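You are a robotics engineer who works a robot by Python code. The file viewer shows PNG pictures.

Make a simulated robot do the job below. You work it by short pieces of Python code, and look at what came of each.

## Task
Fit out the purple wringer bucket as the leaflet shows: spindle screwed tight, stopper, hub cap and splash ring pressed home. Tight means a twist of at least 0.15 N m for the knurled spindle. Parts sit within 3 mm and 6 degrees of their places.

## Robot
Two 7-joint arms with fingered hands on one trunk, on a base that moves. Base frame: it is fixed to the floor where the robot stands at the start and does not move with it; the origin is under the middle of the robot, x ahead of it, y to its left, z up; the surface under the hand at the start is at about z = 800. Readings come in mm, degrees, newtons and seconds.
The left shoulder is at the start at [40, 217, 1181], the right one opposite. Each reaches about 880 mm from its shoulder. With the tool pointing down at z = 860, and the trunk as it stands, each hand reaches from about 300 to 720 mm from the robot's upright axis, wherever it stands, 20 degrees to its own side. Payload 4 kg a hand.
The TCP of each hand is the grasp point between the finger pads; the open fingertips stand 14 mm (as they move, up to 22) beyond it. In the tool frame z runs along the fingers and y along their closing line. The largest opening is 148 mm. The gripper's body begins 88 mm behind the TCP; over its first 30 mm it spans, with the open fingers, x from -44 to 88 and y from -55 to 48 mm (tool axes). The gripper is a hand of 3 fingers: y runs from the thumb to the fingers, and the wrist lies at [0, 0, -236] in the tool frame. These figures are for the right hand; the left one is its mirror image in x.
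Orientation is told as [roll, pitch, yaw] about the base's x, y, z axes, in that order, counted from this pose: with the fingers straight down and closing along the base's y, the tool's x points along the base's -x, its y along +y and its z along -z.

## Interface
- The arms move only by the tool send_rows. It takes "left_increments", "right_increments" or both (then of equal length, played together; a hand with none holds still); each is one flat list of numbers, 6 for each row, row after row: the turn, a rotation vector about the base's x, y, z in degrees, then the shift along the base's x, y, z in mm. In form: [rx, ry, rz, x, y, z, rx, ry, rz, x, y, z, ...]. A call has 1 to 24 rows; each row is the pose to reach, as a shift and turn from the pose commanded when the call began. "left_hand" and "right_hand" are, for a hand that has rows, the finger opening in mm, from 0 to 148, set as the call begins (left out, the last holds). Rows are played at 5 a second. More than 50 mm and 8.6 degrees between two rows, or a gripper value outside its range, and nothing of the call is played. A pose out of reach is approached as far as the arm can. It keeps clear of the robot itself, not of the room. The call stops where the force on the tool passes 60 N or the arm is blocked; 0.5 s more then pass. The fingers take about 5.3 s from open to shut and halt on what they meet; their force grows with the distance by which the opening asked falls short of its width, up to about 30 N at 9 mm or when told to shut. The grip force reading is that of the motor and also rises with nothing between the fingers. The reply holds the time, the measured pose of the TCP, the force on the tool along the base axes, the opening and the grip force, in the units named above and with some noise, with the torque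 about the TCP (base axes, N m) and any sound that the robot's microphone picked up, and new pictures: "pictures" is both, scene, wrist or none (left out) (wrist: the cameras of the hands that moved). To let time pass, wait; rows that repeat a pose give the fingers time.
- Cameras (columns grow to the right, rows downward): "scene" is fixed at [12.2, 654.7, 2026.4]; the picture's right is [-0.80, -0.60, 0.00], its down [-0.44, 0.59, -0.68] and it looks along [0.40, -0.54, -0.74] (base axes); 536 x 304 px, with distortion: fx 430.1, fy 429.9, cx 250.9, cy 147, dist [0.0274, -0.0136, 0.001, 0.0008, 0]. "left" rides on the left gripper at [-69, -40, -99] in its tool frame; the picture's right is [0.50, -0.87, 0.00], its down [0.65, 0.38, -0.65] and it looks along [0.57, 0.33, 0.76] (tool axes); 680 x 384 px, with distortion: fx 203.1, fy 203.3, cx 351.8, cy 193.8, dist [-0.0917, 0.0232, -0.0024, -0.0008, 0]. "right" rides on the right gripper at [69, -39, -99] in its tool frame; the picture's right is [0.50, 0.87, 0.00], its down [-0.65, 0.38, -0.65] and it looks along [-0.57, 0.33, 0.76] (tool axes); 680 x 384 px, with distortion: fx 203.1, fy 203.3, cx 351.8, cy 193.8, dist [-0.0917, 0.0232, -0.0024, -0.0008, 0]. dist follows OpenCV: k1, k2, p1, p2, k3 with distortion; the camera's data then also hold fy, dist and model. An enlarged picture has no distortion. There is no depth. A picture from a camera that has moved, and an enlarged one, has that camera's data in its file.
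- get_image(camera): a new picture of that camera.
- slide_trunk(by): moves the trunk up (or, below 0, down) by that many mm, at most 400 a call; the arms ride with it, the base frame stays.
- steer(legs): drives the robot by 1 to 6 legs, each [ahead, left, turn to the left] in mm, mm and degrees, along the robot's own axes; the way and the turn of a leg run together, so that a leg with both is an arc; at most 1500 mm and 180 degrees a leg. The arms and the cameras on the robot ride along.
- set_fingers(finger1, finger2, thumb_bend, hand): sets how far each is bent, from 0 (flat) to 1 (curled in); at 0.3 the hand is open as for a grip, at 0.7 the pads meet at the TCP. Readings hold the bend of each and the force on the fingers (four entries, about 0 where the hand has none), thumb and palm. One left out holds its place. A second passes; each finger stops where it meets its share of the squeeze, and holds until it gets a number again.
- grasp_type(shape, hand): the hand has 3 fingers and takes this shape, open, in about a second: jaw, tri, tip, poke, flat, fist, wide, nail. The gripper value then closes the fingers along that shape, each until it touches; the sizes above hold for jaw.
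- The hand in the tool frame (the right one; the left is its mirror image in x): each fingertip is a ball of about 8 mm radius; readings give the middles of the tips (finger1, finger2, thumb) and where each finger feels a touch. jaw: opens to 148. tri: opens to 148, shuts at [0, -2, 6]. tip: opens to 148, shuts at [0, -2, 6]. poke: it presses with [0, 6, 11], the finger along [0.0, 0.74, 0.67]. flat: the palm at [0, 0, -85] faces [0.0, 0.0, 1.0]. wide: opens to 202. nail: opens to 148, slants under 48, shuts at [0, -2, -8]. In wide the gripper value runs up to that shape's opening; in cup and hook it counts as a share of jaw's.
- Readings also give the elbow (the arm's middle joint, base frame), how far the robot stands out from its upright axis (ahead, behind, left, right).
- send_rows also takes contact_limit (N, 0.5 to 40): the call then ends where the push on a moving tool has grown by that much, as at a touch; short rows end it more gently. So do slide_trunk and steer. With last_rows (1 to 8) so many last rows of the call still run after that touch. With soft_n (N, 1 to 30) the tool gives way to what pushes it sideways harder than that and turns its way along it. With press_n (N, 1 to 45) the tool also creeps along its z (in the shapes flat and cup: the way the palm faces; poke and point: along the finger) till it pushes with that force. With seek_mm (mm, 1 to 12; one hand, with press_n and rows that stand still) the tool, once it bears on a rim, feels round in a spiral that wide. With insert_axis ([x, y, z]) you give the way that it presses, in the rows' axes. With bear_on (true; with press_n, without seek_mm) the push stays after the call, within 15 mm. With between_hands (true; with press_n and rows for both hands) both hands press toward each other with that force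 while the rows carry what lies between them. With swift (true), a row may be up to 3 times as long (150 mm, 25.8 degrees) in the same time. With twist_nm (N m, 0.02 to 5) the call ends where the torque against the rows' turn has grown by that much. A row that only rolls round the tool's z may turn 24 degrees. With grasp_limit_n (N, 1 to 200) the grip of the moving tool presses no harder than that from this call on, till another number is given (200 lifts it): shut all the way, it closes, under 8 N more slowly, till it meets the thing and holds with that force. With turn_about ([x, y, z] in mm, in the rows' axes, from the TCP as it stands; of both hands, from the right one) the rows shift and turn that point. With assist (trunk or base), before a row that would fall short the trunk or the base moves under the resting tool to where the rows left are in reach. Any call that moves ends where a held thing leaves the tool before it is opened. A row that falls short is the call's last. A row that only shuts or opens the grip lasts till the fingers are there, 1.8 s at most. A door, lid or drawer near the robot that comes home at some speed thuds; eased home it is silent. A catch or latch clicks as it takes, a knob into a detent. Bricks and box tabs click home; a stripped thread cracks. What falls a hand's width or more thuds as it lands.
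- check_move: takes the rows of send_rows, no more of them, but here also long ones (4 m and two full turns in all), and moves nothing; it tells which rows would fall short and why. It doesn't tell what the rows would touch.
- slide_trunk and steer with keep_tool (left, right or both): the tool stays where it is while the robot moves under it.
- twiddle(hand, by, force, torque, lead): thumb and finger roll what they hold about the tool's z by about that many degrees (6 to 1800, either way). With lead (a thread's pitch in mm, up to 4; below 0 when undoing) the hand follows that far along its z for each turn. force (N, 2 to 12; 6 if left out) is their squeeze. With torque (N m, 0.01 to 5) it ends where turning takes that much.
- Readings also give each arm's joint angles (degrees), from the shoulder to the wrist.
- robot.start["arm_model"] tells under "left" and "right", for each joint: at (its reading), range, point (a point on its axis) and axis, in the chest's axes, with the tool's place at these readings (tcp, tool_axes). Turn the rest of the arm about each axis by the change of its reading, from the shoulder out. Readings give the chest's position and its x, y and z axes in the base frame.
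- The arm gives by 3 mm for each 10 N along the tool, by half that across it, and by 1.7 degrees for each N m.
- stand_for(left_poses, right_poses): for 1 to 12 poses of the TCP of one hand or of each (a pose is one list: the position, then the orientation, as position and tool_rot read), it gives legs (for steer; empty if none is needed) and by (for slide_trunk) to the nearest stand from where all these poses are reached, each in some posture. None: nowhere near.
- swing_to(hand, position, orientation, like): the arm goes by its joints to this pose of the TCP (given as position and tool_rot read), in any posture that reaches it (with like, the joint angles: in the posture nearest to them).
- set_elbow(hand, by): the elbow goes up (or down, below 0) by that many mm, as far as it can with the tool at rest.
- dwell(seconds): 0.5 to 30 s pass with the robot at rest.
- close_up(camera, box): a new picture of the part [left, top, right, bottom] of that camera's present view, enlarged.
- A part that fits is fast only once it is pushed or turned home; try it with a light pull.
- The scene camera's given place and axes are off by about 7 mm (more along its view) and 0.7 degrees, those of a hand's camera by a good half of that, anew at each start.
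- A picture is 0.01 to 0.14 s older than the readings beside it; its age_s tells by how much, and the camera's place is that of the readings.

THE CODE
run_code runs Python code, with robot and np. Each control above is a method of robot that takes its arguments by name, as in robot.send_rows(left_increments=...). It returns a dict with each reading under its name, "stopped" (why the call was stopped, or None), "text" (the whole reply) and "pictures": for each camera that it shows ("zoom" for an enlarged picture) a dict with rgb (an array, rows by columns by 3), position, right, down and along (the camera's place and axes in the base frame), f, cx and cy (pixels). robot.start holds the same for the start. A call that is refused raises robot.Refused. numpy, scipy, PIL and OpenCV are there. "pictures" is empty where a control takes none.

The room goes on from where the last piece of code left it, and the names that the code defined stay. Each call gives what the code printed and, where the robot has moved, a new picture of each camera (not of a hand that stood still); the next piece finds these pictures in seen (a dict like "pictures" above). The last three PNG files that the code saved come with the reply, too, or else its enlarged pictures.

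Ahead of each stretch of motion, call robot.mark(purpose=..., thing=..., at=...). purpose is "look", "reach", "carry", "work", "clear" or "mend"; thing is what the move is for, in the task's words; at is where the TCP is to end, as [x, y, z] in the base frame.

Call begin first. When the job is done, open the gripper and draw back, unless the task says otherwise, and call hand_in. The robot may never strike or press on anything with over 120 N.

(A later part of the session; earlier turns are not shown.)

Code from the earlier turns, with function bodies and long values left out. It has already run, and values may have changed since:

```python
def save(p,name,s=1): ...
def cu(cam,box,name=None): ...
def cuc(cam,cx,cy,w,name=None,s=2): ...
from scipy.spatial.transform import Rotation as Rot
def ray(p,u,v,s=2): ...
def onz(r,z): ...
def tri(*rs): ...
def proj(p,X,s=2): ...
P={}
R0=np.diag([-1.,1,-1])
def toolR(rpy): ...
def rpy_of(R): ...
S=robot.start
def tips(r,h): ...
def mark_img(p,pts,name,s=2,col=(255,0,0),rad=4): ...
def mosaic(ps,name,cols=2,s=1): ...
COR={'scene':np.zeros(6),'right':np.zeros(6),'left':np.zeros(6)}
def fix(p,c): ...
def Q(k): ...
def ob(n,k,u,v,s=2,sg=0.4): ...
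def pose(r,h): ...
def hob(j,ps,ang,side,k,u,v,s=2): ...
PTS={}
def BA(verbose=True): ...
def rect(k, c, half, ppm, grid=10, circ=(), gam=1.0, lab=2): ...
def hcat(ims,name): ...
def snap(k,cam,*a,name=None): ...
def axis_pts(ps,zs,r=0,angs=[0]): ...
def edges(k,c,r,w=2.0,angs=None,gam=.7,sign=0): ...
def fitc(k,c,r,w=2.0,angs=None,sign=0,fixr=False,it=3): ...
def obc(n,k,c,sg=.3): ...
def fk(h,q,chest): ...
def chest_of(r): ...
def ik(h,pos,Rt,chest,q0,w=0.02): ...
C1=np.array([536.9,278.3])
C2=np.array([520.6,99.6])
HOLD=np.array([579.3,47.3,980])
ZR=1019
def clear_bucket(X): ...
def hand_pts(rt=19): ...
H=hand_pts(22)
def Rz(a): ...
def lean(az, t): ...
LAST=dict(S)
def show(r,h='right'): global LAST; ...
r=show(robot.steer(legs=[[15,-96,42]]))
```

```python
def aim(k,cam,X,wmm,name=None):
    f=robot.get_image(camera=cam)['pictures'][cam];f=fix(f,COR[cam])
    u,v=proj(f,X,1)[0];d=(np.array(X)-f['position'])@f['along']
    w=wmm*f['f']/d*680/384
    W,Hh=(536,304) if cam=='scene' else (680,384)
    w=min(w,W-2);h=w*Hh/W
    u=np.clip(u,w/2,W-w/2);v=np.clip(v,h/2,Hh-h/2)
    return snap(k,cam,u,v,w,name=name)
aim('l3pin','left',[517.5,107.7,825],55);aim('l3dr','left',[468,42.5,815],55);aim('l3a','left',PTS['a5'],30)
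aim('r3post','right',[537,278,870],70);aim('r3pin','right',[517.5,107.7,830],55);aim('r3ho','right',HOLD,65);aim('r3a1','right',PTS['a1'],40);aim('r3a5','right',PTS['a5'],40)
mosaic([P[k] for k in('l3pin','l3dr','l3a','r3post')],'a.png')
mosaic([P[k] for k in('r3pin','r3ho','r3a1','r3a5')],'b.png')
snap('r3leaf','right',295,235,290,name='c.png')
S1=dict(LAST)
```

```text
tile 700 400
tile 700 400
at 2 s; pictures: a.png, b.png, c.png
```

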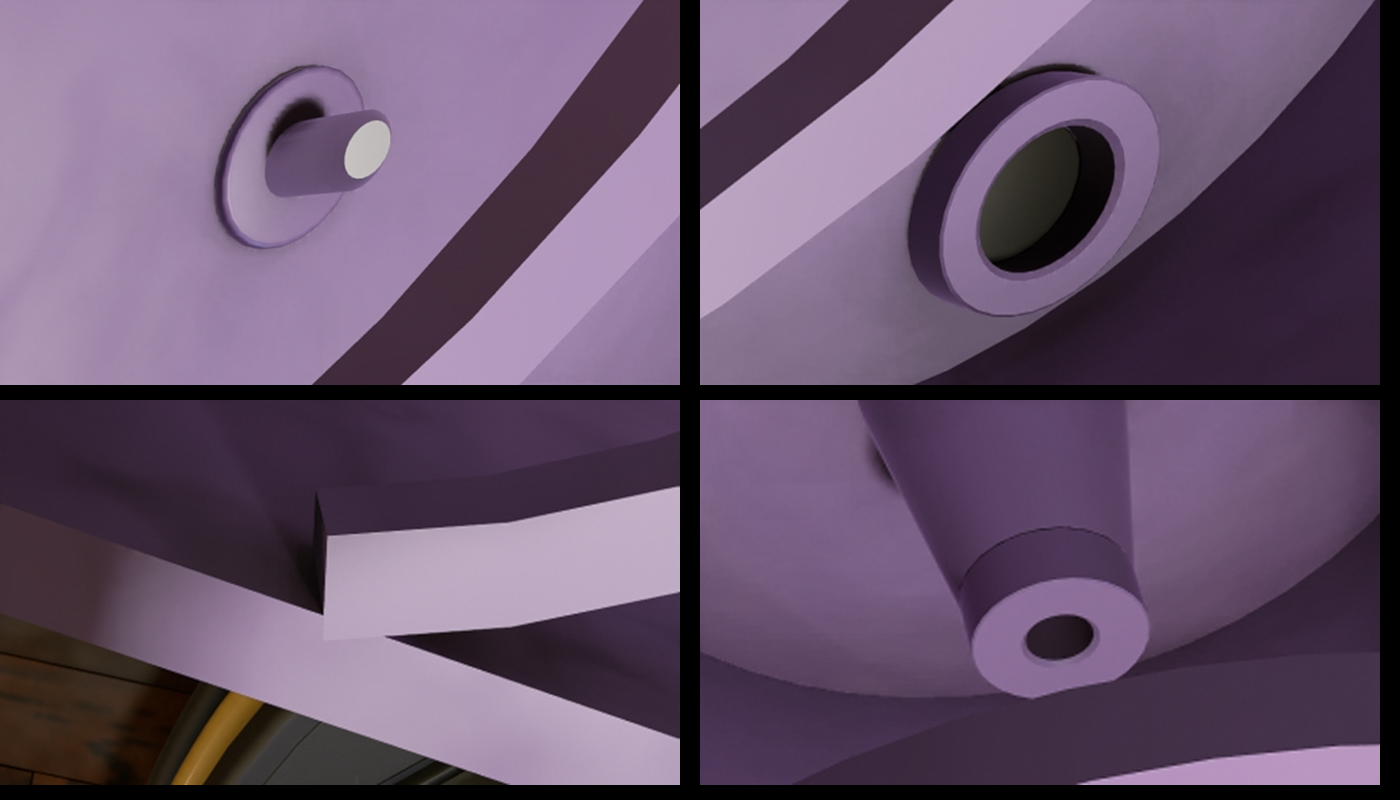

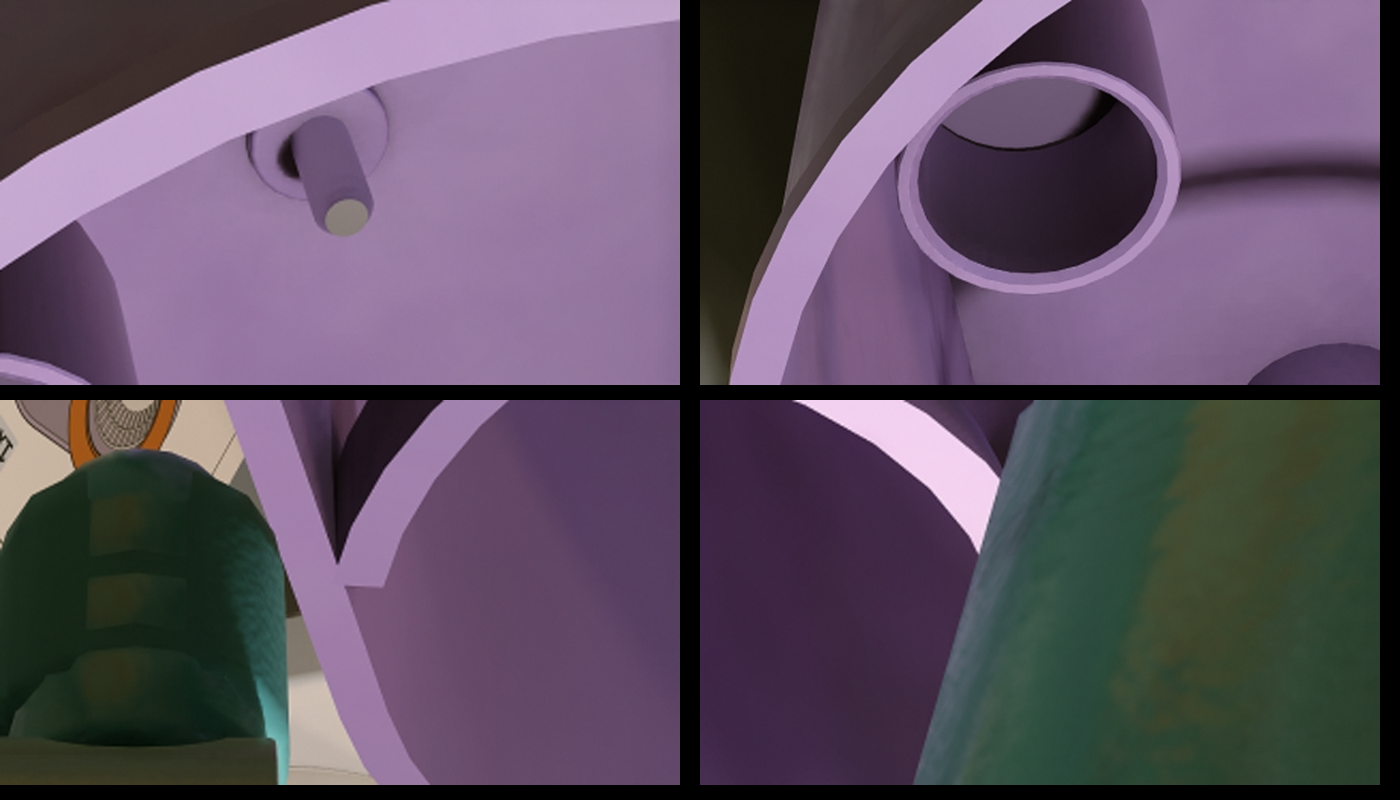

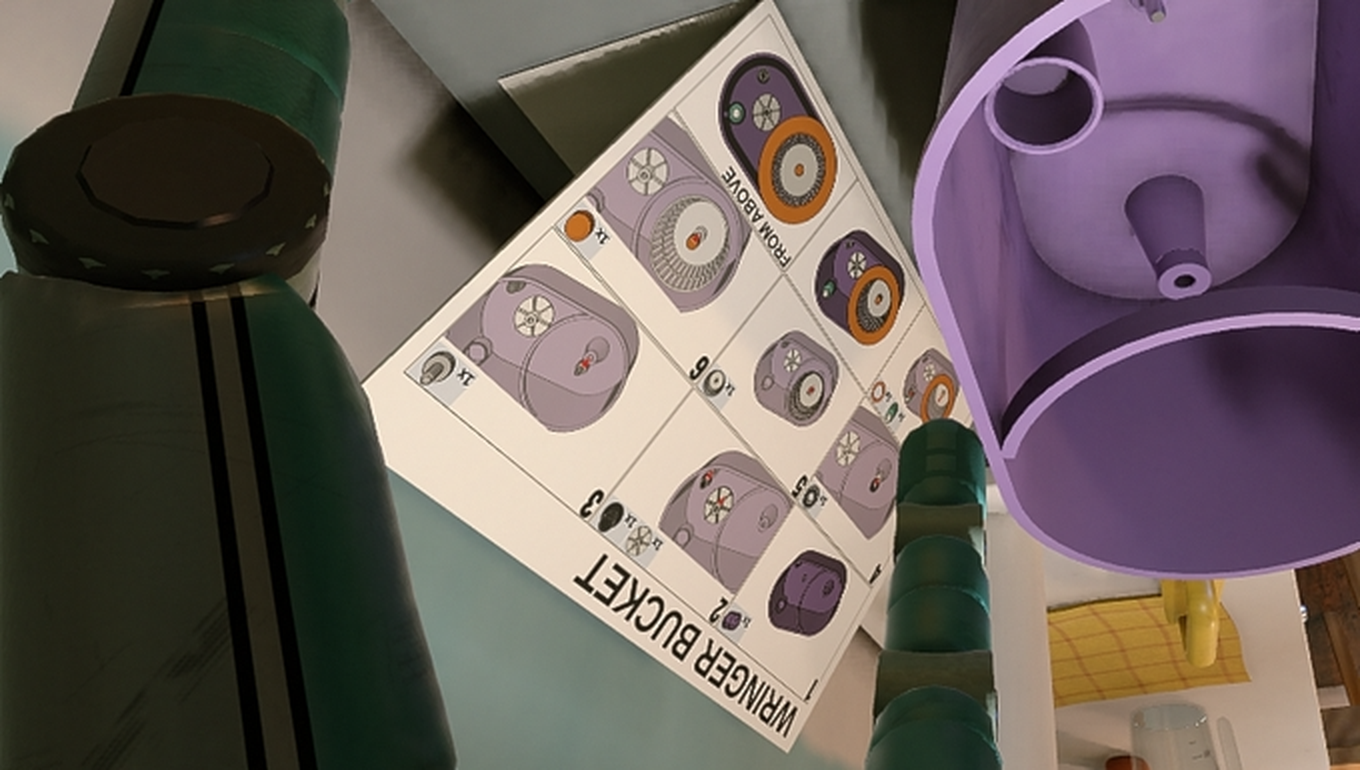

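```python
ob('pin','l3pin',367.5,149.5,1);ob('pin','r3pin',346,217.5,1);ob('pin','la3',310,234.5,1)
ob('a4','l3a',328,135,1);ob('a5','l3a',324,215,1);ob('a6','l3a',385,236,1)
ob('a1','r3a1',344,185,1);ob('a2','r3a1',384,187,1);ob('a3','r3a1',337,165,1)
def circ_obs(n,k,u,v,z,r,w=1.5,s=1,sg=.3,**kw):
    c=onz(ray(Q(k),u,v,s),z);f=fitc(k,c,r,w,**kw);print(n,k,f);obc(n,k,f[0],sg);return f
circ_obs('drain','l3dr',350,199,815,17);circ_obs('drain','l_dr',339,226,815,17)
circ_obs('post','r3post',361,241,883,16.5);circ_obs('post','s_post',478,216,883,16.5,s=2)
circ_obs('holder','r3ho',340,181,980,24);circ_obs('holder','l_ho',335,180,980,24)
snap('s_rt2','scene',250,110,90,name='a.png');snap('s_ring2','scene',262,138,100,name='b.png');snap('s_lt2','scene',205,245,70,name='c.png')
BA()
```

```text
drain l3dr (array([467.5,  40. , 815. ]), 17.01, 0.09, 85)
drain l_dr (array([468. ,  43.1, 815. ]), 16.83, 0.03, 90)
post r3post (array([535.2, 278.3, 883. ]), 16.93, 0.1, 81)
post s_post (array([536.6, 277.7, 883. ]), 16.66, 0.17, 79)
holder r3ho (array([578.8,  45.1, 980. ]), 24.07, 0.09, 85)
holder l_ho (array([579.3,  48. , 980. ]), 23.99, 0.06, 79)
scene [0.32, -0.26, 0.06, -1.05, -6.09, -0.79] [0.08, 0.12, 0.05, 2.44, 2.32, 2.23]
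right [-0.38, -0.09, -0.15, 4.07, -3.31, -1.43] [0.08, 0.07, 0.07, 0.32, 1.63, 1.92]
left [-0.03, -0.09, -0.4, 0.41, 0.78, 0.41] [0.11, 0.07, 0.09, 0.32, 1.64, 1.92]
{'D': array([ 78.6, -19.5,   9. ]), 'M': array([ 67.2, -50.8,   9.3])} rms 0.539336602810541
a1 [ 649.5  230.2 1018.6] [0.4 0.6 2.6] [0.0, 0.1, 0.1]
a2 [ 643.8  232.4 1018.8] [0.4 0.6 2.6] [0.0, 0.2, 0.3]
a3 [ 648.9  224.4 1018.7] [0.4 0.6 2.6] [0.1, 0.2, 0.2]
a4 [ 420.2  252.8 1019. ] [0.3 0.4 2.6] [0.2, 0.1, 0.1]
a5 [ 414.4  251.4 1019.2] [0.3 0.4 2.6] [0.3, 0.2, 0.3]
a6 [ 413.8  245.7 1019.1] [0.3 0.4 2.6] [0.4, 0.3, 0.3]
basket hub [ 731.5 -552.5  835.4] [2.  1.3 3.3] [0.7, 0.7]
bottle top [ 541.6 -614.3  920.1] [1.9 2.1 3.8] [0.4, 0.4]
cap top [ 501.  -270.3  827.8] [1.  0.7 2.8] [0.2, 0.2]
drain [468.6  41.9 819.4] [0.5 0.5 2.7] [0.0, 0.0]
holder [579.8  49.1 975.3] [0.4 0.6 2.8] [0.3, 0.2]
imp top [ 539.9 -518.2  848. ] [1.5 1.2 3.3] [0.0, 0.0]
peg top [ 512.6 -299.2  825.9] [1.  0.7 2.9] [0.7, 0.7]
pin [517.  108.1 837.7] [0.5 0.6 2.6] [0.4, 0.7, 0.2]
post [535.4 278.3 883.9] [0.5 0.6 2.6] [0.0, 0.0]
spindle top [ 511.  -229.4  888.1] [0.9 0.7 2.7] [0.3, 0.3]
stopper top [ 514.  -429.3  863.5] [1.2 0.8 3. ] [0.2, 0.2]
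trayc [ 465.6 -170.1  817.3] [0.7 0.6 2.7] [0.5, 0.4, 1.2]
[ 0.3  0.1 -0.4 -0.2  0.6 -0.2  0.  -0.3 -0.3 -0.  -0.  -0.  -0.3  0.4  0.3  0.3 -0.1 -0.3 -0.2 -0.1 -0.   0.4  0.2  0.5 -0.5  0.2 -0.3 -0.7  0.1 -0.4 -0.2
  0. ]
at 2 s; pictures: a.png, b.png, c.png
```

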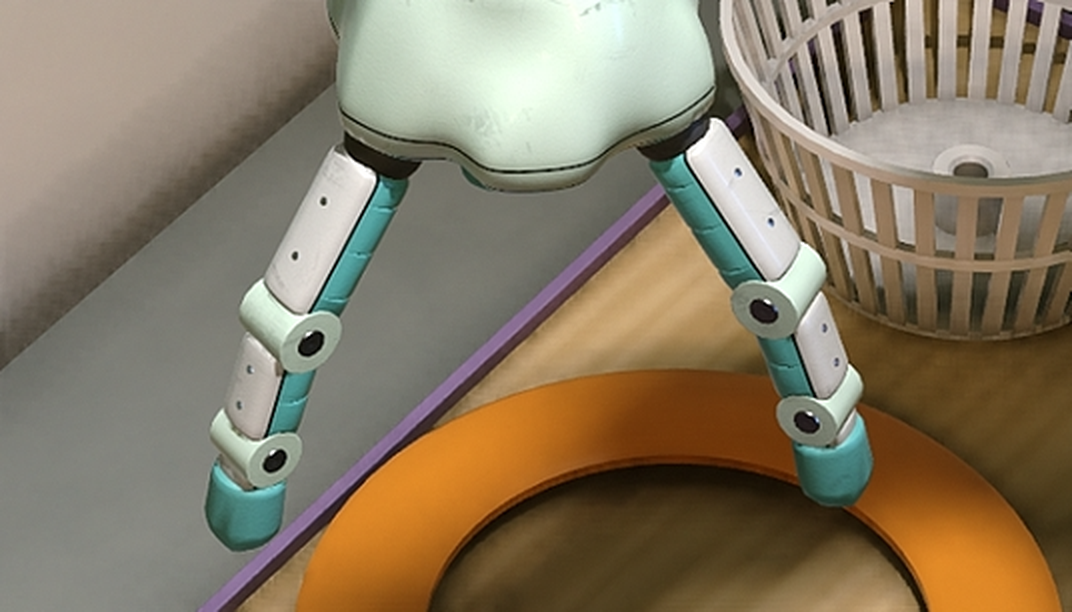

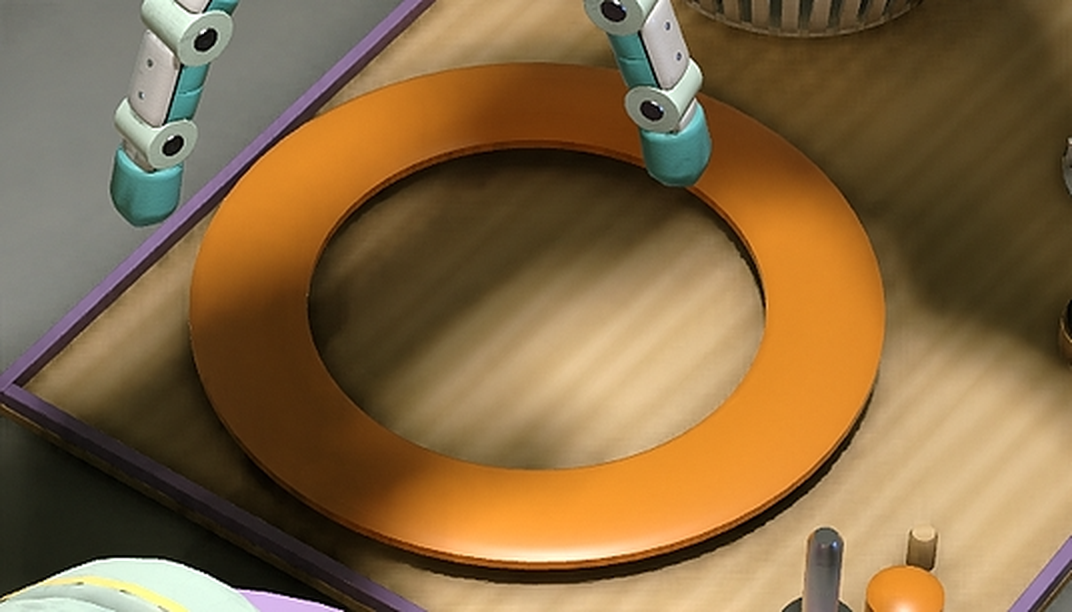

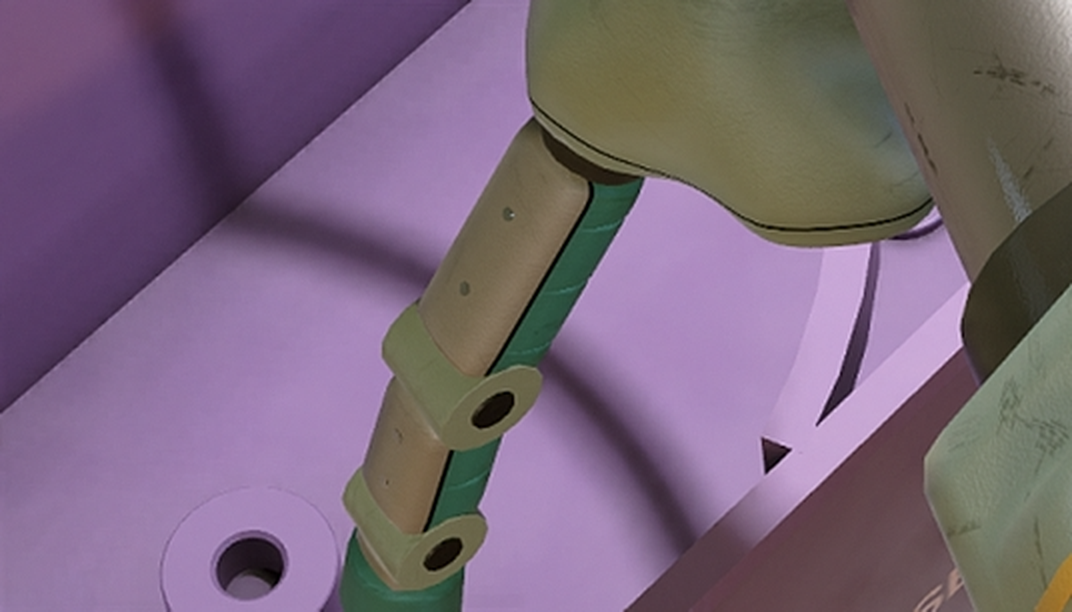

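```python
pr1,pl1=pose(S1,'right'),pose(S1,'left')
for a in [('D',pr1,150,-1,'s_rt2',274,461),('M',pr1,150,-1,'s_rt2',311,343),('D',pr1,30,1,'s_rt2',806,421),('M',pr1,30,1,'s_rt2',764,310),('D',pl1,150,-1,'s_lt2',443,553),('M',pl1,150,-1,'s_lt2',493,409)]: hob(*a)
BA(False);print({n:PTS[n] for n in('pin','drain','post','imp top','stopper top')})
from scipy.spatial.transform import Slerp
def RT(yaw,az=0,t=0): return lean(az,t)@Rz(yaw)@R0
def path(h,wps,n=None,vmax=42,wmax=7.2,blend=40,ease=True):
    p0,R_0=pose(LAST,h)
    ps=[p0]+[np.array(w[0],float) for w in wps];Rs=[R_0]
    for w in wps: Rs.append(w[1])
    seg=np.array([np.linalg.norm(ps[i+1]-ps[i]) for i in range(len(wps))])+1e-3
    s=np.r_[0,np.cumsum(seg)]
    if Rs[-1] is None: Rs[-1]=[x for x in Rs if x is not None][-1]
    idx=[i for i,x in enumerate(Rs) if x is not None]
    sl=Slerp(s[idx],Rot.from_matrix([Rs[i] for i in idx]))
    N=800;u=np.linspace(0,s[-1],N);ps=np.array(ps)
    lin=lambda u:np.stack([np.interp(u,s,ps[:,j]) for j in range(3)],-1)
    X=lin(u)
    for i in range(1,len(ps)-1):
        b=min(blend,seg[i-1]/2,seg[i]/2);m=abs(u-s[i])<b;t=((u[m]-s[i]+b)/(2*b))[:,None]
        X[m]=(1-t)**2*lin(s[i]-b)+2*t*(1-t)*ps[i]+t*t*lin(s[i]+b)
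    RR=sl(u)
    cost=np.maximum(np.linalg.norm(np.diff(X,axis=0),axis=1)/vmax,np.degrees((RR[1:]*RR[:-1].inv()).magnitude())/wmax)+1e-9
    c=np.r_[0,np.cumsum(cost)]
    if n is None: n=int(min(24,np.ceil(c[-1]+(2 if ease else 0))))
    wts=np.ones(n)
    if ease and n>=3:
        wts=np.minimum(1,np.minimum(np.arange(1,n+1),np.arange(n,0,-1))/3.)
    tt=np.cumsum(wts)/wts.sum()*c[-1];uu=np.clip(np.interp(tt,c,u),0,s[-1])
    Xr=np.stack([np.interp(uu,u,X[:,j]) for j in range(3)],1);Rr=sl(uu)
    rows=np.hstack([(Rr*Rot.from_matrix(R_0).inv()).as_rotvec(degrees=True),Xr-p0])
    return rows
def fl(rows): return [float(round(x,3)) for x in np.ravel(rows)]
def go(wps,grip=None,h='right',n=None,vmax=42,blend=40,ease=True,**kw):
    rows=path(h,wps,n,vmax,blend=blend,ease=ease)
    a={h+'_increments':fl(rows)}
    if grip is not None: a[h+'_hand']=grip
    return show(robot.send_rows(**a,**kw),h)
ch=chest_of(LAST)
for p,Rt in [([540,-518,844],RT(-10)),([517,108,845],RT(10)),([517,108,845],RT(25)),([517,108,1080],RT(10)),([470,44,860],RT(-105,50,18)),([470,44,860],RT(15,50,18)),([470,44,860],RT(135,50,18))]:
    print(p,*ik('right',np.array(p),Rt,ch,np.array(LAST['right_joint angles'])))
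rr=path('right',[([560,-400,1050],None),([540,-518,900],RT(-10,-121,2))],n=18)
ll=path('left',[([250,380,1112],None),([130,450,1040],RT(70))],n=18)
print(robot.check_move(right_increments=fl(rr),left_increments=fl(ll))['text'])
```

```text
scene [0.32, -0.3, 0.15, 0.27, -6.75, -0.08] [0.08, 0.08, 0.05, 1.75, 2.26, 2.02]
right [-0.4, -0.1, -0.13, 4.1, -3.31, -1.55] [0.07, 0.06, 0.07, 0.32, 1.63, 1.91]
left [-0.02, -0.13, -0.39, 0.71, 0.95, 0.1] [0.1, 0.07, 0.08, 0.31, 1.64, 1.91]
{'D': array([ 78.7, -19.6,   9. ]), 'M': array([ 67.1, -50.9,   9.4])} rms 0.6978181622495788
{'pin': array([517. , 108. , 838.2]), 'drain': array([468.6,  41.7, 819.7]), 'post': array([535.6, 277.7, 884.8]), 'imp top': array([ 539.8, -518.1,  848.3]), 'stopper top': array([ 513.9, -429.2,  863.8])}
[540, -518, 844] [ 121.   134.4 -109.6  103.4 -151.7  121.5   71.8] 0.010651292614173318 [ 264.7 -555.3 1050.4]
[517, 108, 845] [  60.2   34.8  -64.8  103.8 -157.6  127.5  138.1] 0.016483968232558856 [ 553.8 -165.1 1034.6]
[517, 108, 845] [  62.8   35.7  -68.8  103.8 -153.1  123.1  126.9] 0.014580374187561636 [ 559.1 -166.1 1046.9]
[517, 108, 1080] [  89.9   33.8  -63.8  101.4 -151.2  155.6  124.5] 0.011925125532079861 [ 578.8 -135.3 1193. ]
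[470, 44, 860] [  74.2   -3.2 -147.     4.3 -108.7  164.   169.2] 124.98296520469636 [ 450.4   42.6 1056.9]
[470, 44, 860] [  62.8   37.   -68.7  105.5 -148.5  140.5  129.6] 0.014270262221801317 [ 561.1 -173.9 1049.3]
[470, 44, 860] [  77.7   39.2  -90.5  105.5 -124.3  115.2   25.7] 0.010416342089776084 [ 579.4 -170.7 1116. ]
right hand would fall short: row 7, 8, 9, 10, 11, 12, 13, 14, 15, 16, 17, 18 (row 7: joint 1, 6 at its end (1 is at the shoulder); short by 34.0 mm and 3.0 degrees; another posture of the arm reaches the last pose; with assist the robot looks for a place from which the rows are in reach)
left fingertips at the last pose, as now bent (base frame): [[113.0, 531.0, 1035.0], [64.0, 398.0, 1035.0], [204.0, 423.0, 1035.0]]
right fingertips at the last pose, as now bent (base frame): [[475.0, -464.0, 896.0], [615.0, -489.0, 898.0], [524.0, -597.0, 893.0]]
at 2 s; pictures: scene
```

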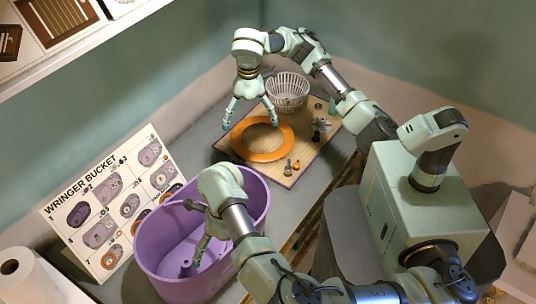

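```python
rr=path('right',[([625,-200,1040],None),([600,-420,975],None),([540,-518,940],RT(-5,-121,2))],n=18,blend=120)
ll=path('left',[([250,380,1112],None),([130,450,1040],RT(70))],n=18)
c=robot.check_move(right_increments=fl(rr),left_increments=fl(ll));print(c['text'],c.keys())
```

```text
every row is in reach
left fingertips at the last pose, as now bent (base frame): [[113.0, 531.0, 1035.0], [64.0, 398.0, 1035.0], [204.0, 423.0, 1035.0]]
right fingertips at the last pose, as now bent (base frame): [[471.0, -470.0, 936.0], [613.0, -482.0, 938.0], [531.0, -598.0, 933.0]] dict_keys(['stopped', 'text', 'every row is in reach', 'left fingertips at the last pose, as now bent (base frame)', 'right fingertips at the last pose, as now bent (base frame)', 'pictures'])
at 2 s; pictures: scene
```

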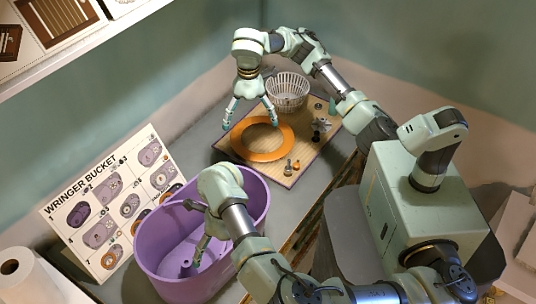

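```python
robot.mark(purpose='reach',thing='impeller',at=[540,-518,844])
r=show(robot.send_rows(right_increments=fl(rr),left_increments=fl(ll),right_hand=44))
print(r['left_position'],r['left_elbow'],r['chest position'])
aim('r4imp','right',[540,-518,835],110,'a.png');aim('r4st','right',[514,-429,840],80,'b.png');aim('s4h','scene',[540,-518,970],110,'c.png')
```

```text
stopped: None t 7.1
{'position': [538.0, -517.0, 940.9], 'tool_rot': [1.9, -0.7, -5.1], 'contact_force': [-0.5, 0.5, -0.5], 'torque': [0.03, -0.01, 0.02], 'finger_gap': 42.5, 'gripper_force': 0.1, 'shape': 'jaw', 'bend': [0.58, 0.58, 0.58], 'finger forces': [0.0, 0.1, 0.1, 0.0, 0.0, 0.0], 'fingertips': [[25.8, 15.3, 6.0], [-25.5, 15.2, 6.2], [0.3, -30.3, 6.0]], 'joint angles': [102.2, 131.3, -91.7, 106.8, -135.9, 121.3, 70.9], 'elbow': [259.3, -578.8, 1133.6]}
{"left joints allow a turn about the tool's z of": [120.0, -250.0], "right joints allow a turn about the tool's z of": [120.0, -260.0]}
[127.3, 450.3, 1041.6] [-153.3, 450.5, 1259.8] [48.9, -81.8, 1180.4]
at 7 s; pictures: scene, right, left, a.png, b.png, c.png
```

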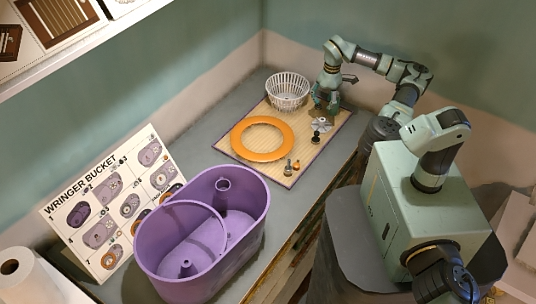

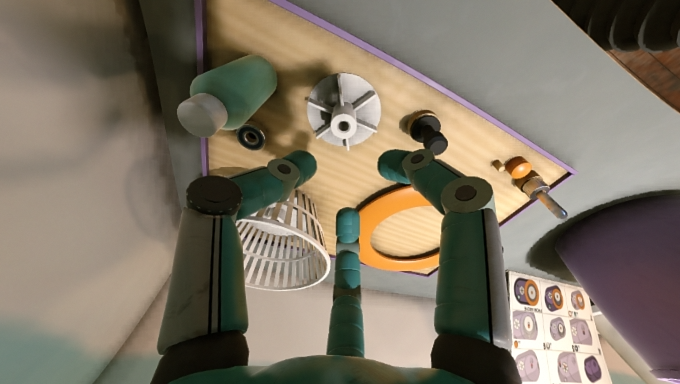

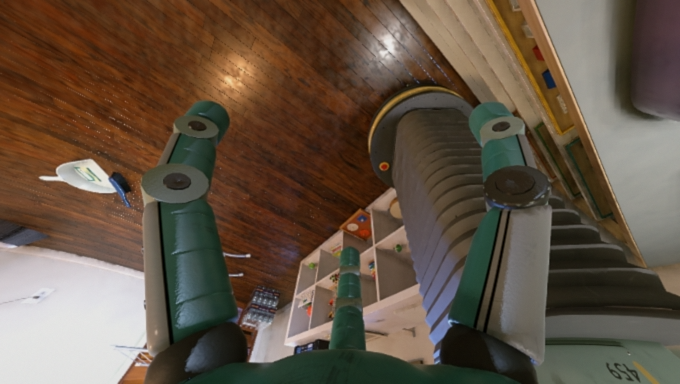

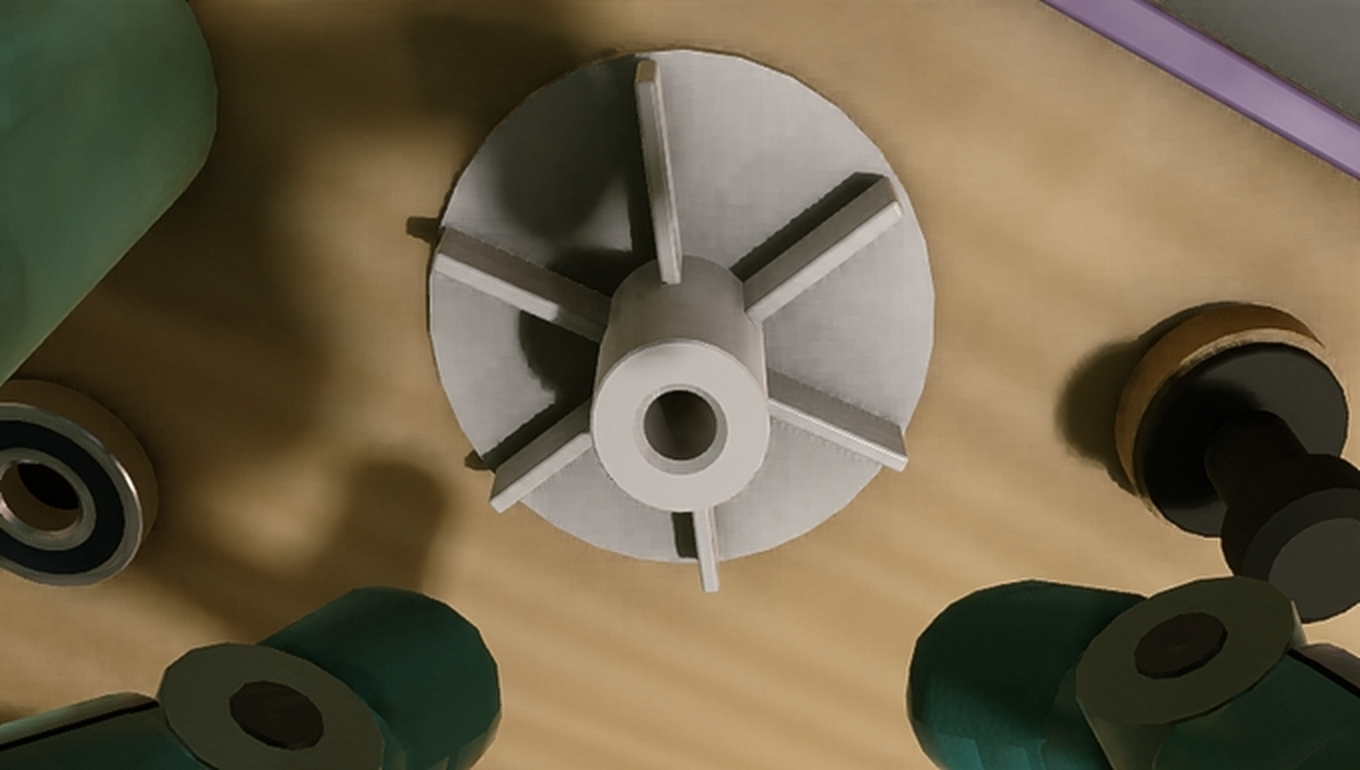

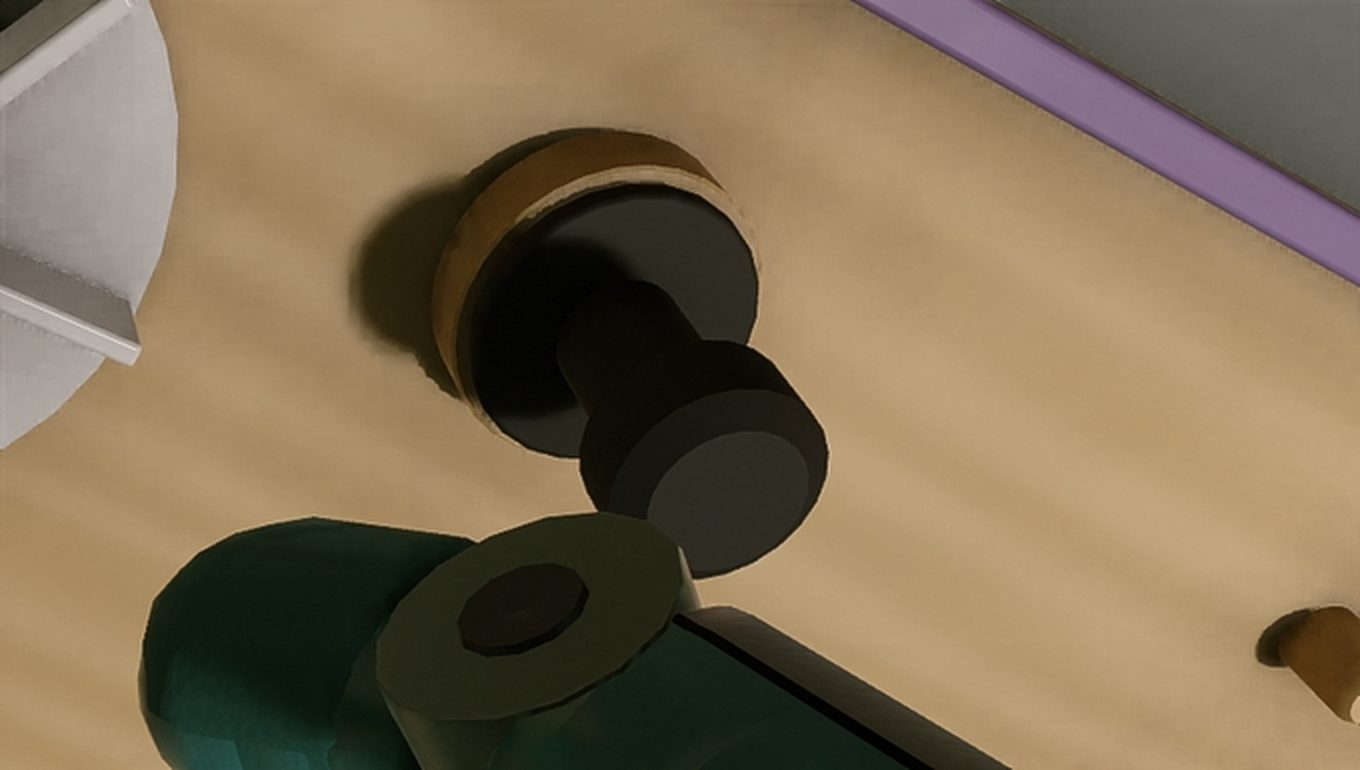

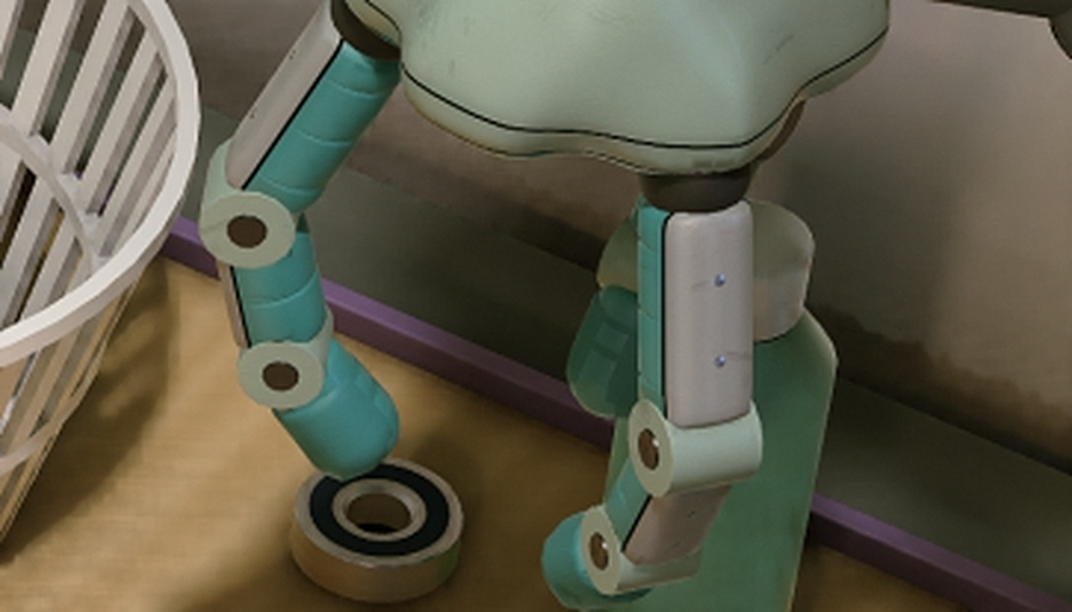

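```python
S4=dict(LAST);pr4=pose(S4,'right')
def fingerpt(k,u,v,ps,ang,side,w=9.2,s=2):
    o,d=ray(Q(k),u,v,s);o=ps[1].T@(o-ps[0]);d=ps[1].T@d;a=np.radians(ang);n=np.array([-np.sin(a),np.cos(a),0])
    X=o+d*(side*w-o@n)/(d@n);return np.array([X@[np.cos(a),np.sin(a),0],X[2]])
print(fingerpt('s4h',246,231,pr4,150,-1),fingerpt('s4h',280,375,pr4,150,-1),fingerpt('r4imp',276,715,pr4,270,1),fingerpt('r4imp',1181,645,pr4,30,-1),fingerpt('s4h',352,428,pr4,150,0))
aim('r4be','right',[606,-602,818],55);aim('r4bo','right',[541,-614,920],45);aim('r4cap','right',[501,-270,820],50);aim('r4sp','right',[511,-229,850],110)
mosaic([P[k] for k in('r4be','r4bo','r4cap','r4sp')],'a.png')
aim('s4pin','scene',[517,108,830],70);aim('s4dr','scene',[468,42,820],70);aim('s4ho','scene',[580,49,965],90);aim('s4be','scene',[606,-602,818],50)
mosaic([P[k] for k in('s4pin','s4dr','s4ho','s4be')],'b.png')
snap('r4br','right',345,235,250,name='c.png')
```

```text
[ 55.8 -44.3] [ 45.5 -12.8] [ 38.3 -15.5] [ 46.9 -12.7] [30.9  4.4]
tile 700 400
tile 600 400
at 7 s; pictures: a.png, b.png, c.png
```

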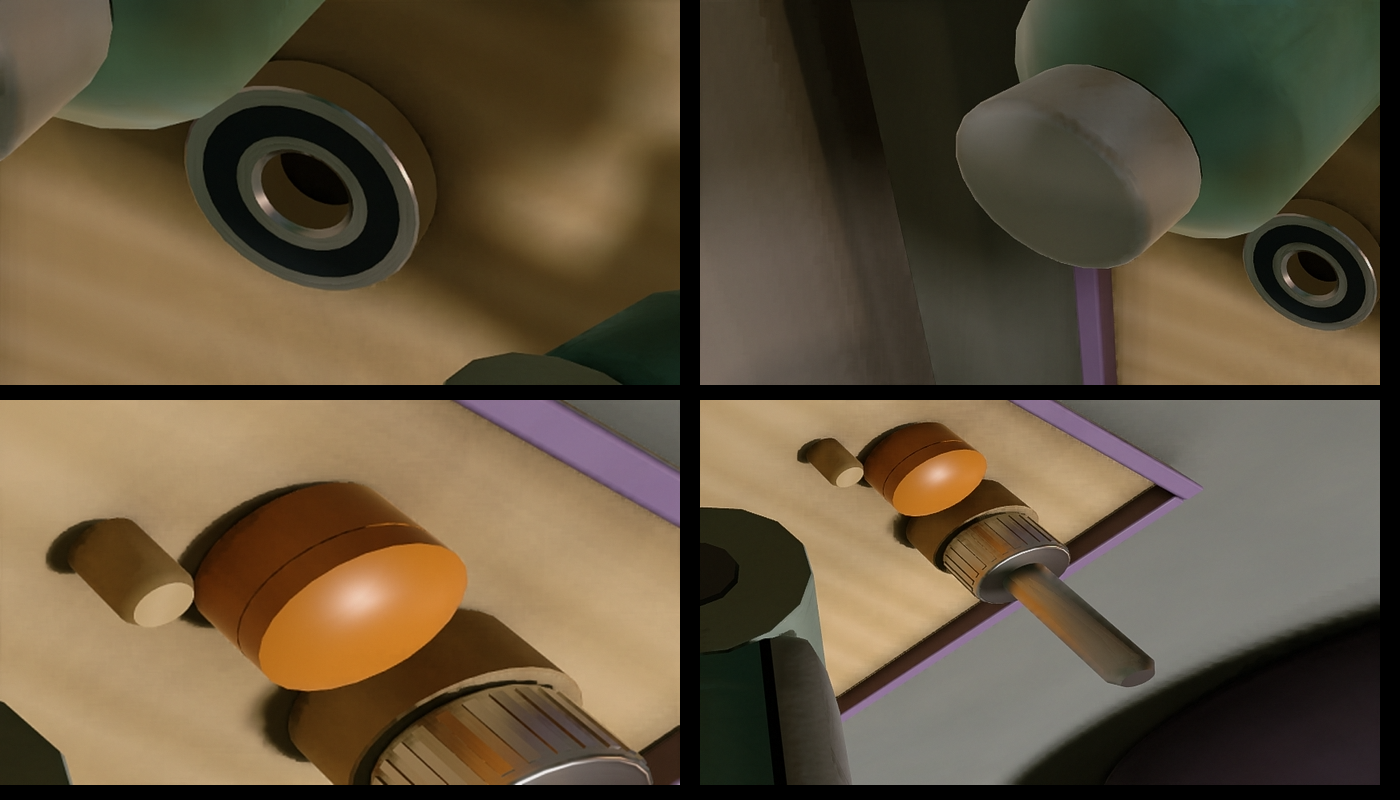

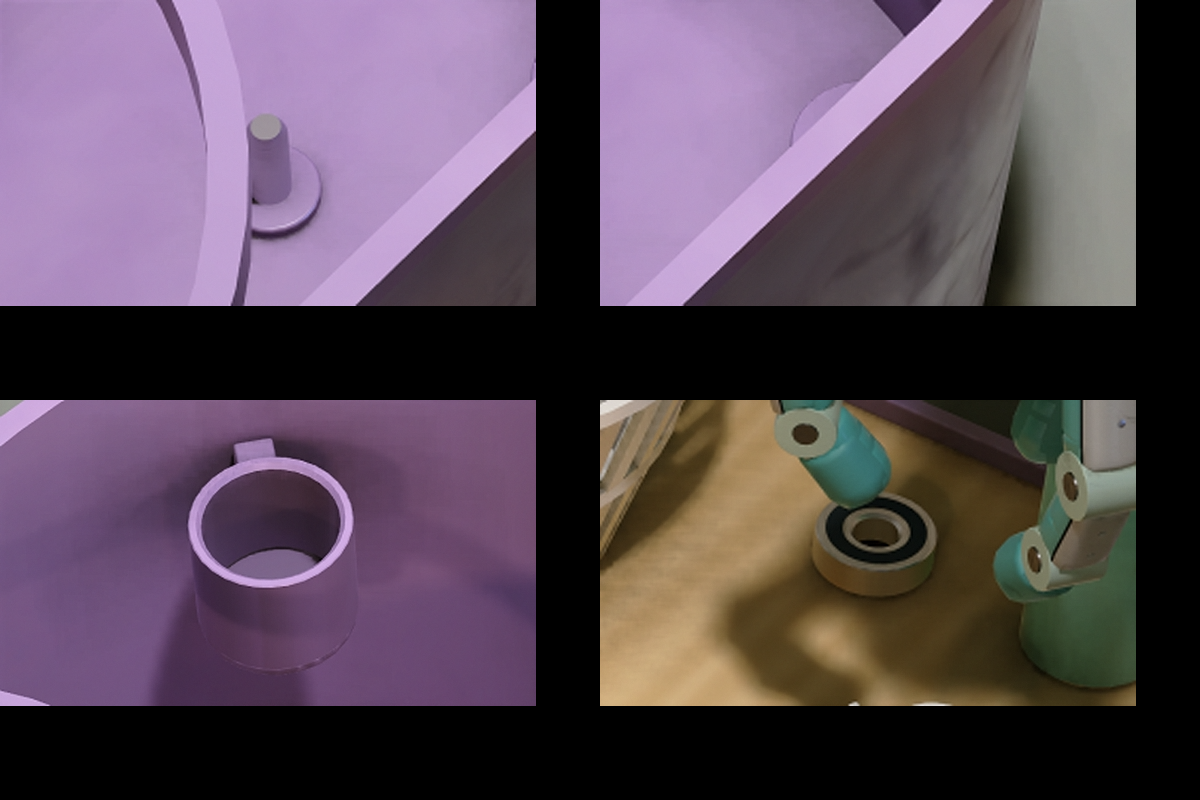

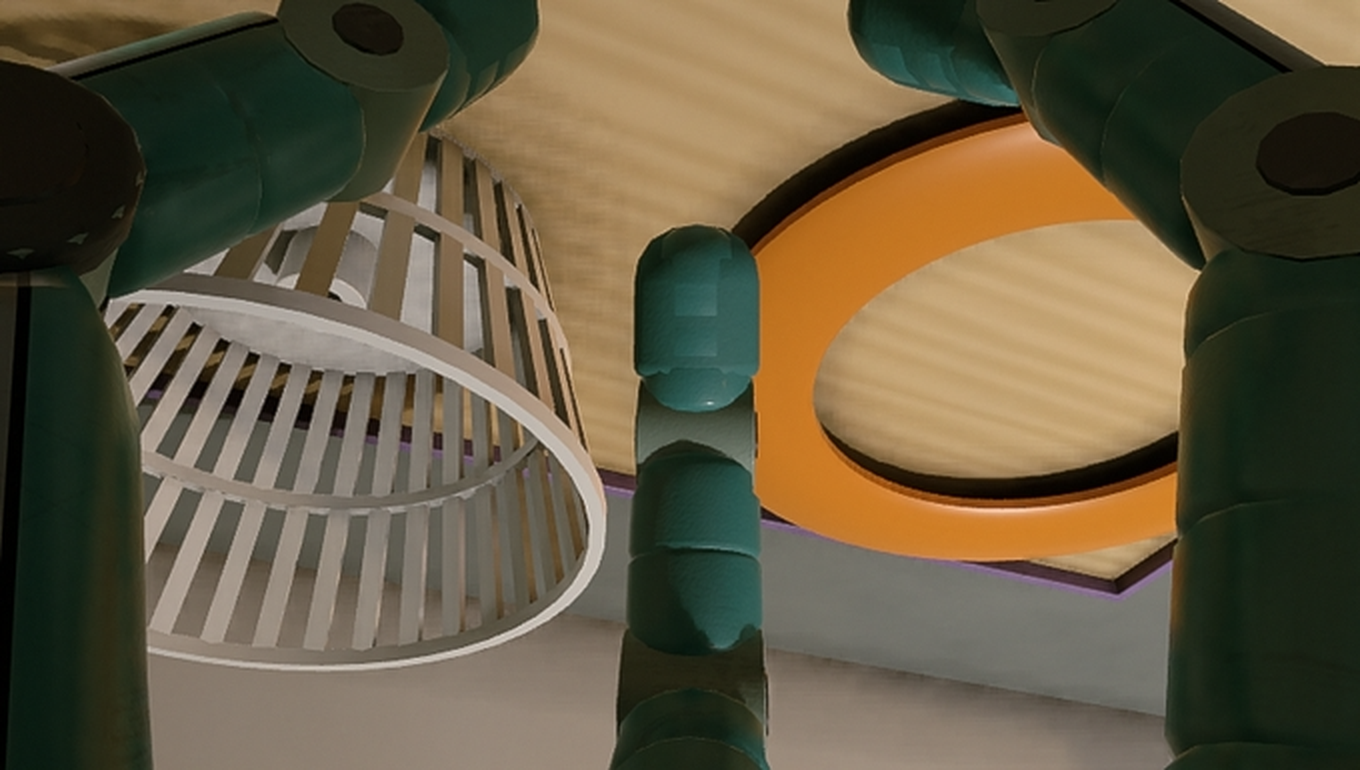

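```python
circ_obs('imp top','r4imp',681,429,848,12,s=2)
circ_obs('bearing','r4be',302,194,820,14.3,w=1);circ_obs('bearing','s4be',275,128,820,14.3,w=1)
circ_obs('holder','s4ho',271,122,975,24.4)
ob('pin','s4pin',265,126,1);ob('peg top','r4cap',163,204,1);ob('spindle top','r4sp',436,277,1,.6);ob('trayc','r4sp',503,88,1,.6);ob('stopper top','r4st',729,497,2,.5)
BA()
```

```text
imp top r4imp (array([ 538.7, -518.8,  848. ]), 12.73, 0.09, 85)
bearing r4be (array([ 607.1, -608.1,  820. ]), 14.09, 0.03, 90)
bearing s4be (array([ 608.1, -609.5,  820. ]), 14.13, 0.03, 86)
holder s4ho (array([581.6,  45.2, 975. ]), 24.41, 0.03, 90)
scene [0.2, -0.23, 0.09, -1.11, -8.74, 0.2] [0.05, 0.06, 0.04, 1.31, 2.03, 1.96]
right [-0.29, -0.07, -0.06, 4.03, -3.44, -0.82] [0.05, 0.05, 0.05, 0.3, 1.62, 1.87]
left [-0.02, -0.09, -0.29, 0.71, 0.45, 0.85] [0.08, 0.06, 0.06, 0.29, 1.6, 1.86]
{'D': array([ 78.6, -18.8,   8.9]), 'M': array([ 67. , -50.1,   9.2])} rms 0.7212714053499181
a1 [ 649.4  229.4 1017.9] [0.3 0.5 2.5] [0.1, 0.0, 0.1]
a2 [ 643.8  231.6 1018.1] [0.3 0.5 2.5] [0.1, 0.1, 0.3]
a3 [ 648.9  223.6 1018.1] [0.3 0.5 2.5] [0.0, 0.1, 0.2]
a4 [ 420.4  252.2 1018.5] [0.3 0.3 2.5] [0.2, 0.1, 0.3]
a5 [ 414.5  250.8 1018.7] [0.3 0.3 2.5] [0.3, 0.2, 0.4]
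a6 [ 414.   245.1 1018.6] [0.3 0.3 2.5] [0.4, 0.2, 0.5]
basket hub [ 730.4 -552.4  834.2] [1.4 1.1 3. ] [0.6, 0.5]
bearing [ 606.3 -607.7  820.1] [0.8 0.5 2.6] [0.1, 0.1]
bottle top [ 540.6 -614.1  919.1] [1.3 1.7 3.3] [0.2, 0.2]
cap top [ 500.2 -270.2  827.2] [0.7 0.7 2.7] [0.3, 0.3]
drain [468.5  41.2 819.4] [0.4 0.4 2.6] [0.1, 0.1]
holder [579.2  47.4 977.4] [0.3 0.3 2.5] [0.4, 0.5, 0.2]
imp top [ 539.1 -518.4  846.3] [0.6 0.4 2.5] [0.1, 0.5, 0.1]
peg top [ 511.6 -299.2  825.1] [0.4 0.6 2.5] [0.7, 1.1, 0.1]
pin [516.9 107.2 838.2] [0.3 0.4 2.5] [0.5, 0.6, 0.3, 0.5]
post [535.3 277.7 883.3] [0.4 0.5 2.5] [0.0, 0.0]
spindle top [ 510.4 -229.5  887.7] [0.4 0.6 2.5] [0.0, 0.3, 0.2]
stopper top [ 512.9 -429.1  862.7] [0.5 0.5 2.5] [0.3, 0.2, 0.3]
trayc [ 465.1 -170.5  816.9] [0.4 0.4 2.5] [0.9, 0.7, 1.5, 0.4]
[ 0.3 -0.2 -0.5 -0.3  0.5 -0.2  0.1 -0.3 -0.6  0.1 -0.1  0.2 -0.8  0.3 -0.3  0.2 -0.6 -0.3 -0.6 -0.1 -0.5  0.4 -0.3  0.4 -0.9  0.7 -0.7 -0.2 -0.5 -0.   0.1
 -0.2  0.8 -1.   0.6 -0.6  1.1 -0.5  1.1 -0.3 -0.1 -0.1 -0.3 -0.2]
at 7 s; pictures: none, as the robot has not moved
```

```python
Rg=RT(-5,-121,2)
def tcp_for(X,Rt,off=(0,0,6)): return np.array(X,float)-Rt@np.array(off,float)
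r=go([(tcp_for([539.1,-518.4,837],Rg),Rg)],vmax=30)
def grip(g,lim=None,n=1,h='right',**kw):
    a={h+'_increments':[0.]*6*n,h+'_hand':g}
    if lim: a['grasp_limit_n']=lim
    return show(robot.send_rows(**a,**kw),h)
aim('r5imp','right',[539,-518,835],100,'a.png')
r=grip(0,15)
aim('r6imp','right',[539,-518,835],100,'b.png');aim('s6imp','scene',[539,-518,845],90,'c.png')
```

```text
stopped: None t 8.7
{'position': [539.9, -518.6, 843.9], 'tool_rot': [1.9, -0.7, -5.1], 'contact_force': [0.5, 0.7, -0.7], 'torque': [0.02, 0.02, 0.01], 'finger_gap': 42.5, 'gripper_force': 0.0, 'shape': 'jaw', 'bend': [0.58, 0.58, 0.58], 'finger forces': [0.0, 0.0, 0.1, 0.0, 0.0, 0.0], 'fingertips': [[25.8, 15.3, 6.0], [-25.5, 15.2, 6.2], [0.3, -30.3, 6.0]], 'joint angles': [112.7, 133.7, -109.3, 103.4, -139.4, 109.3, 74.3], 'elbow': [257.3, -567.2, 1079.9]}
{"right joints allow a turn about the tool's z of": [110.0, -260.0]}
stopped: None t 10.6
{'position': [539.9, -518.5, 844.2], 'tool_rot': [1.9, -0.7, -5.1], 'contact_force': [-0.2, 0.1, -0.8], 'mean force': [-0.03, -0.06, 0.01], 'torque': [0.0, 0.01, 0.03], 'finger_gap': 0.1, 'gripper_force': 3.1, 'shape': 'jaw', 'bend': [0.7, 0.7, 0.7], 'finger forces': [0.1, 0.0, 0.0, 0.0, 0.0, 0.0], 'fingertips': [[6.0, 3.5, 6.8], [-6.2, 2.7, 6.6], [0.2, -7.9, 5.8]], 'joint angles': [112.7, 133.7, -109.3, 103.4, -139.4, 109.3, 74.3], 'elbow': [257.3, -567.2, 1079.9]}
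{'left_mean force': [-0.08, 0.16, 0.06], "right joints allow a turn about the tool's z of": [110.0, -260.0]}
at 11 s; pictures: scene, right, a.png, b.png, c.png
```

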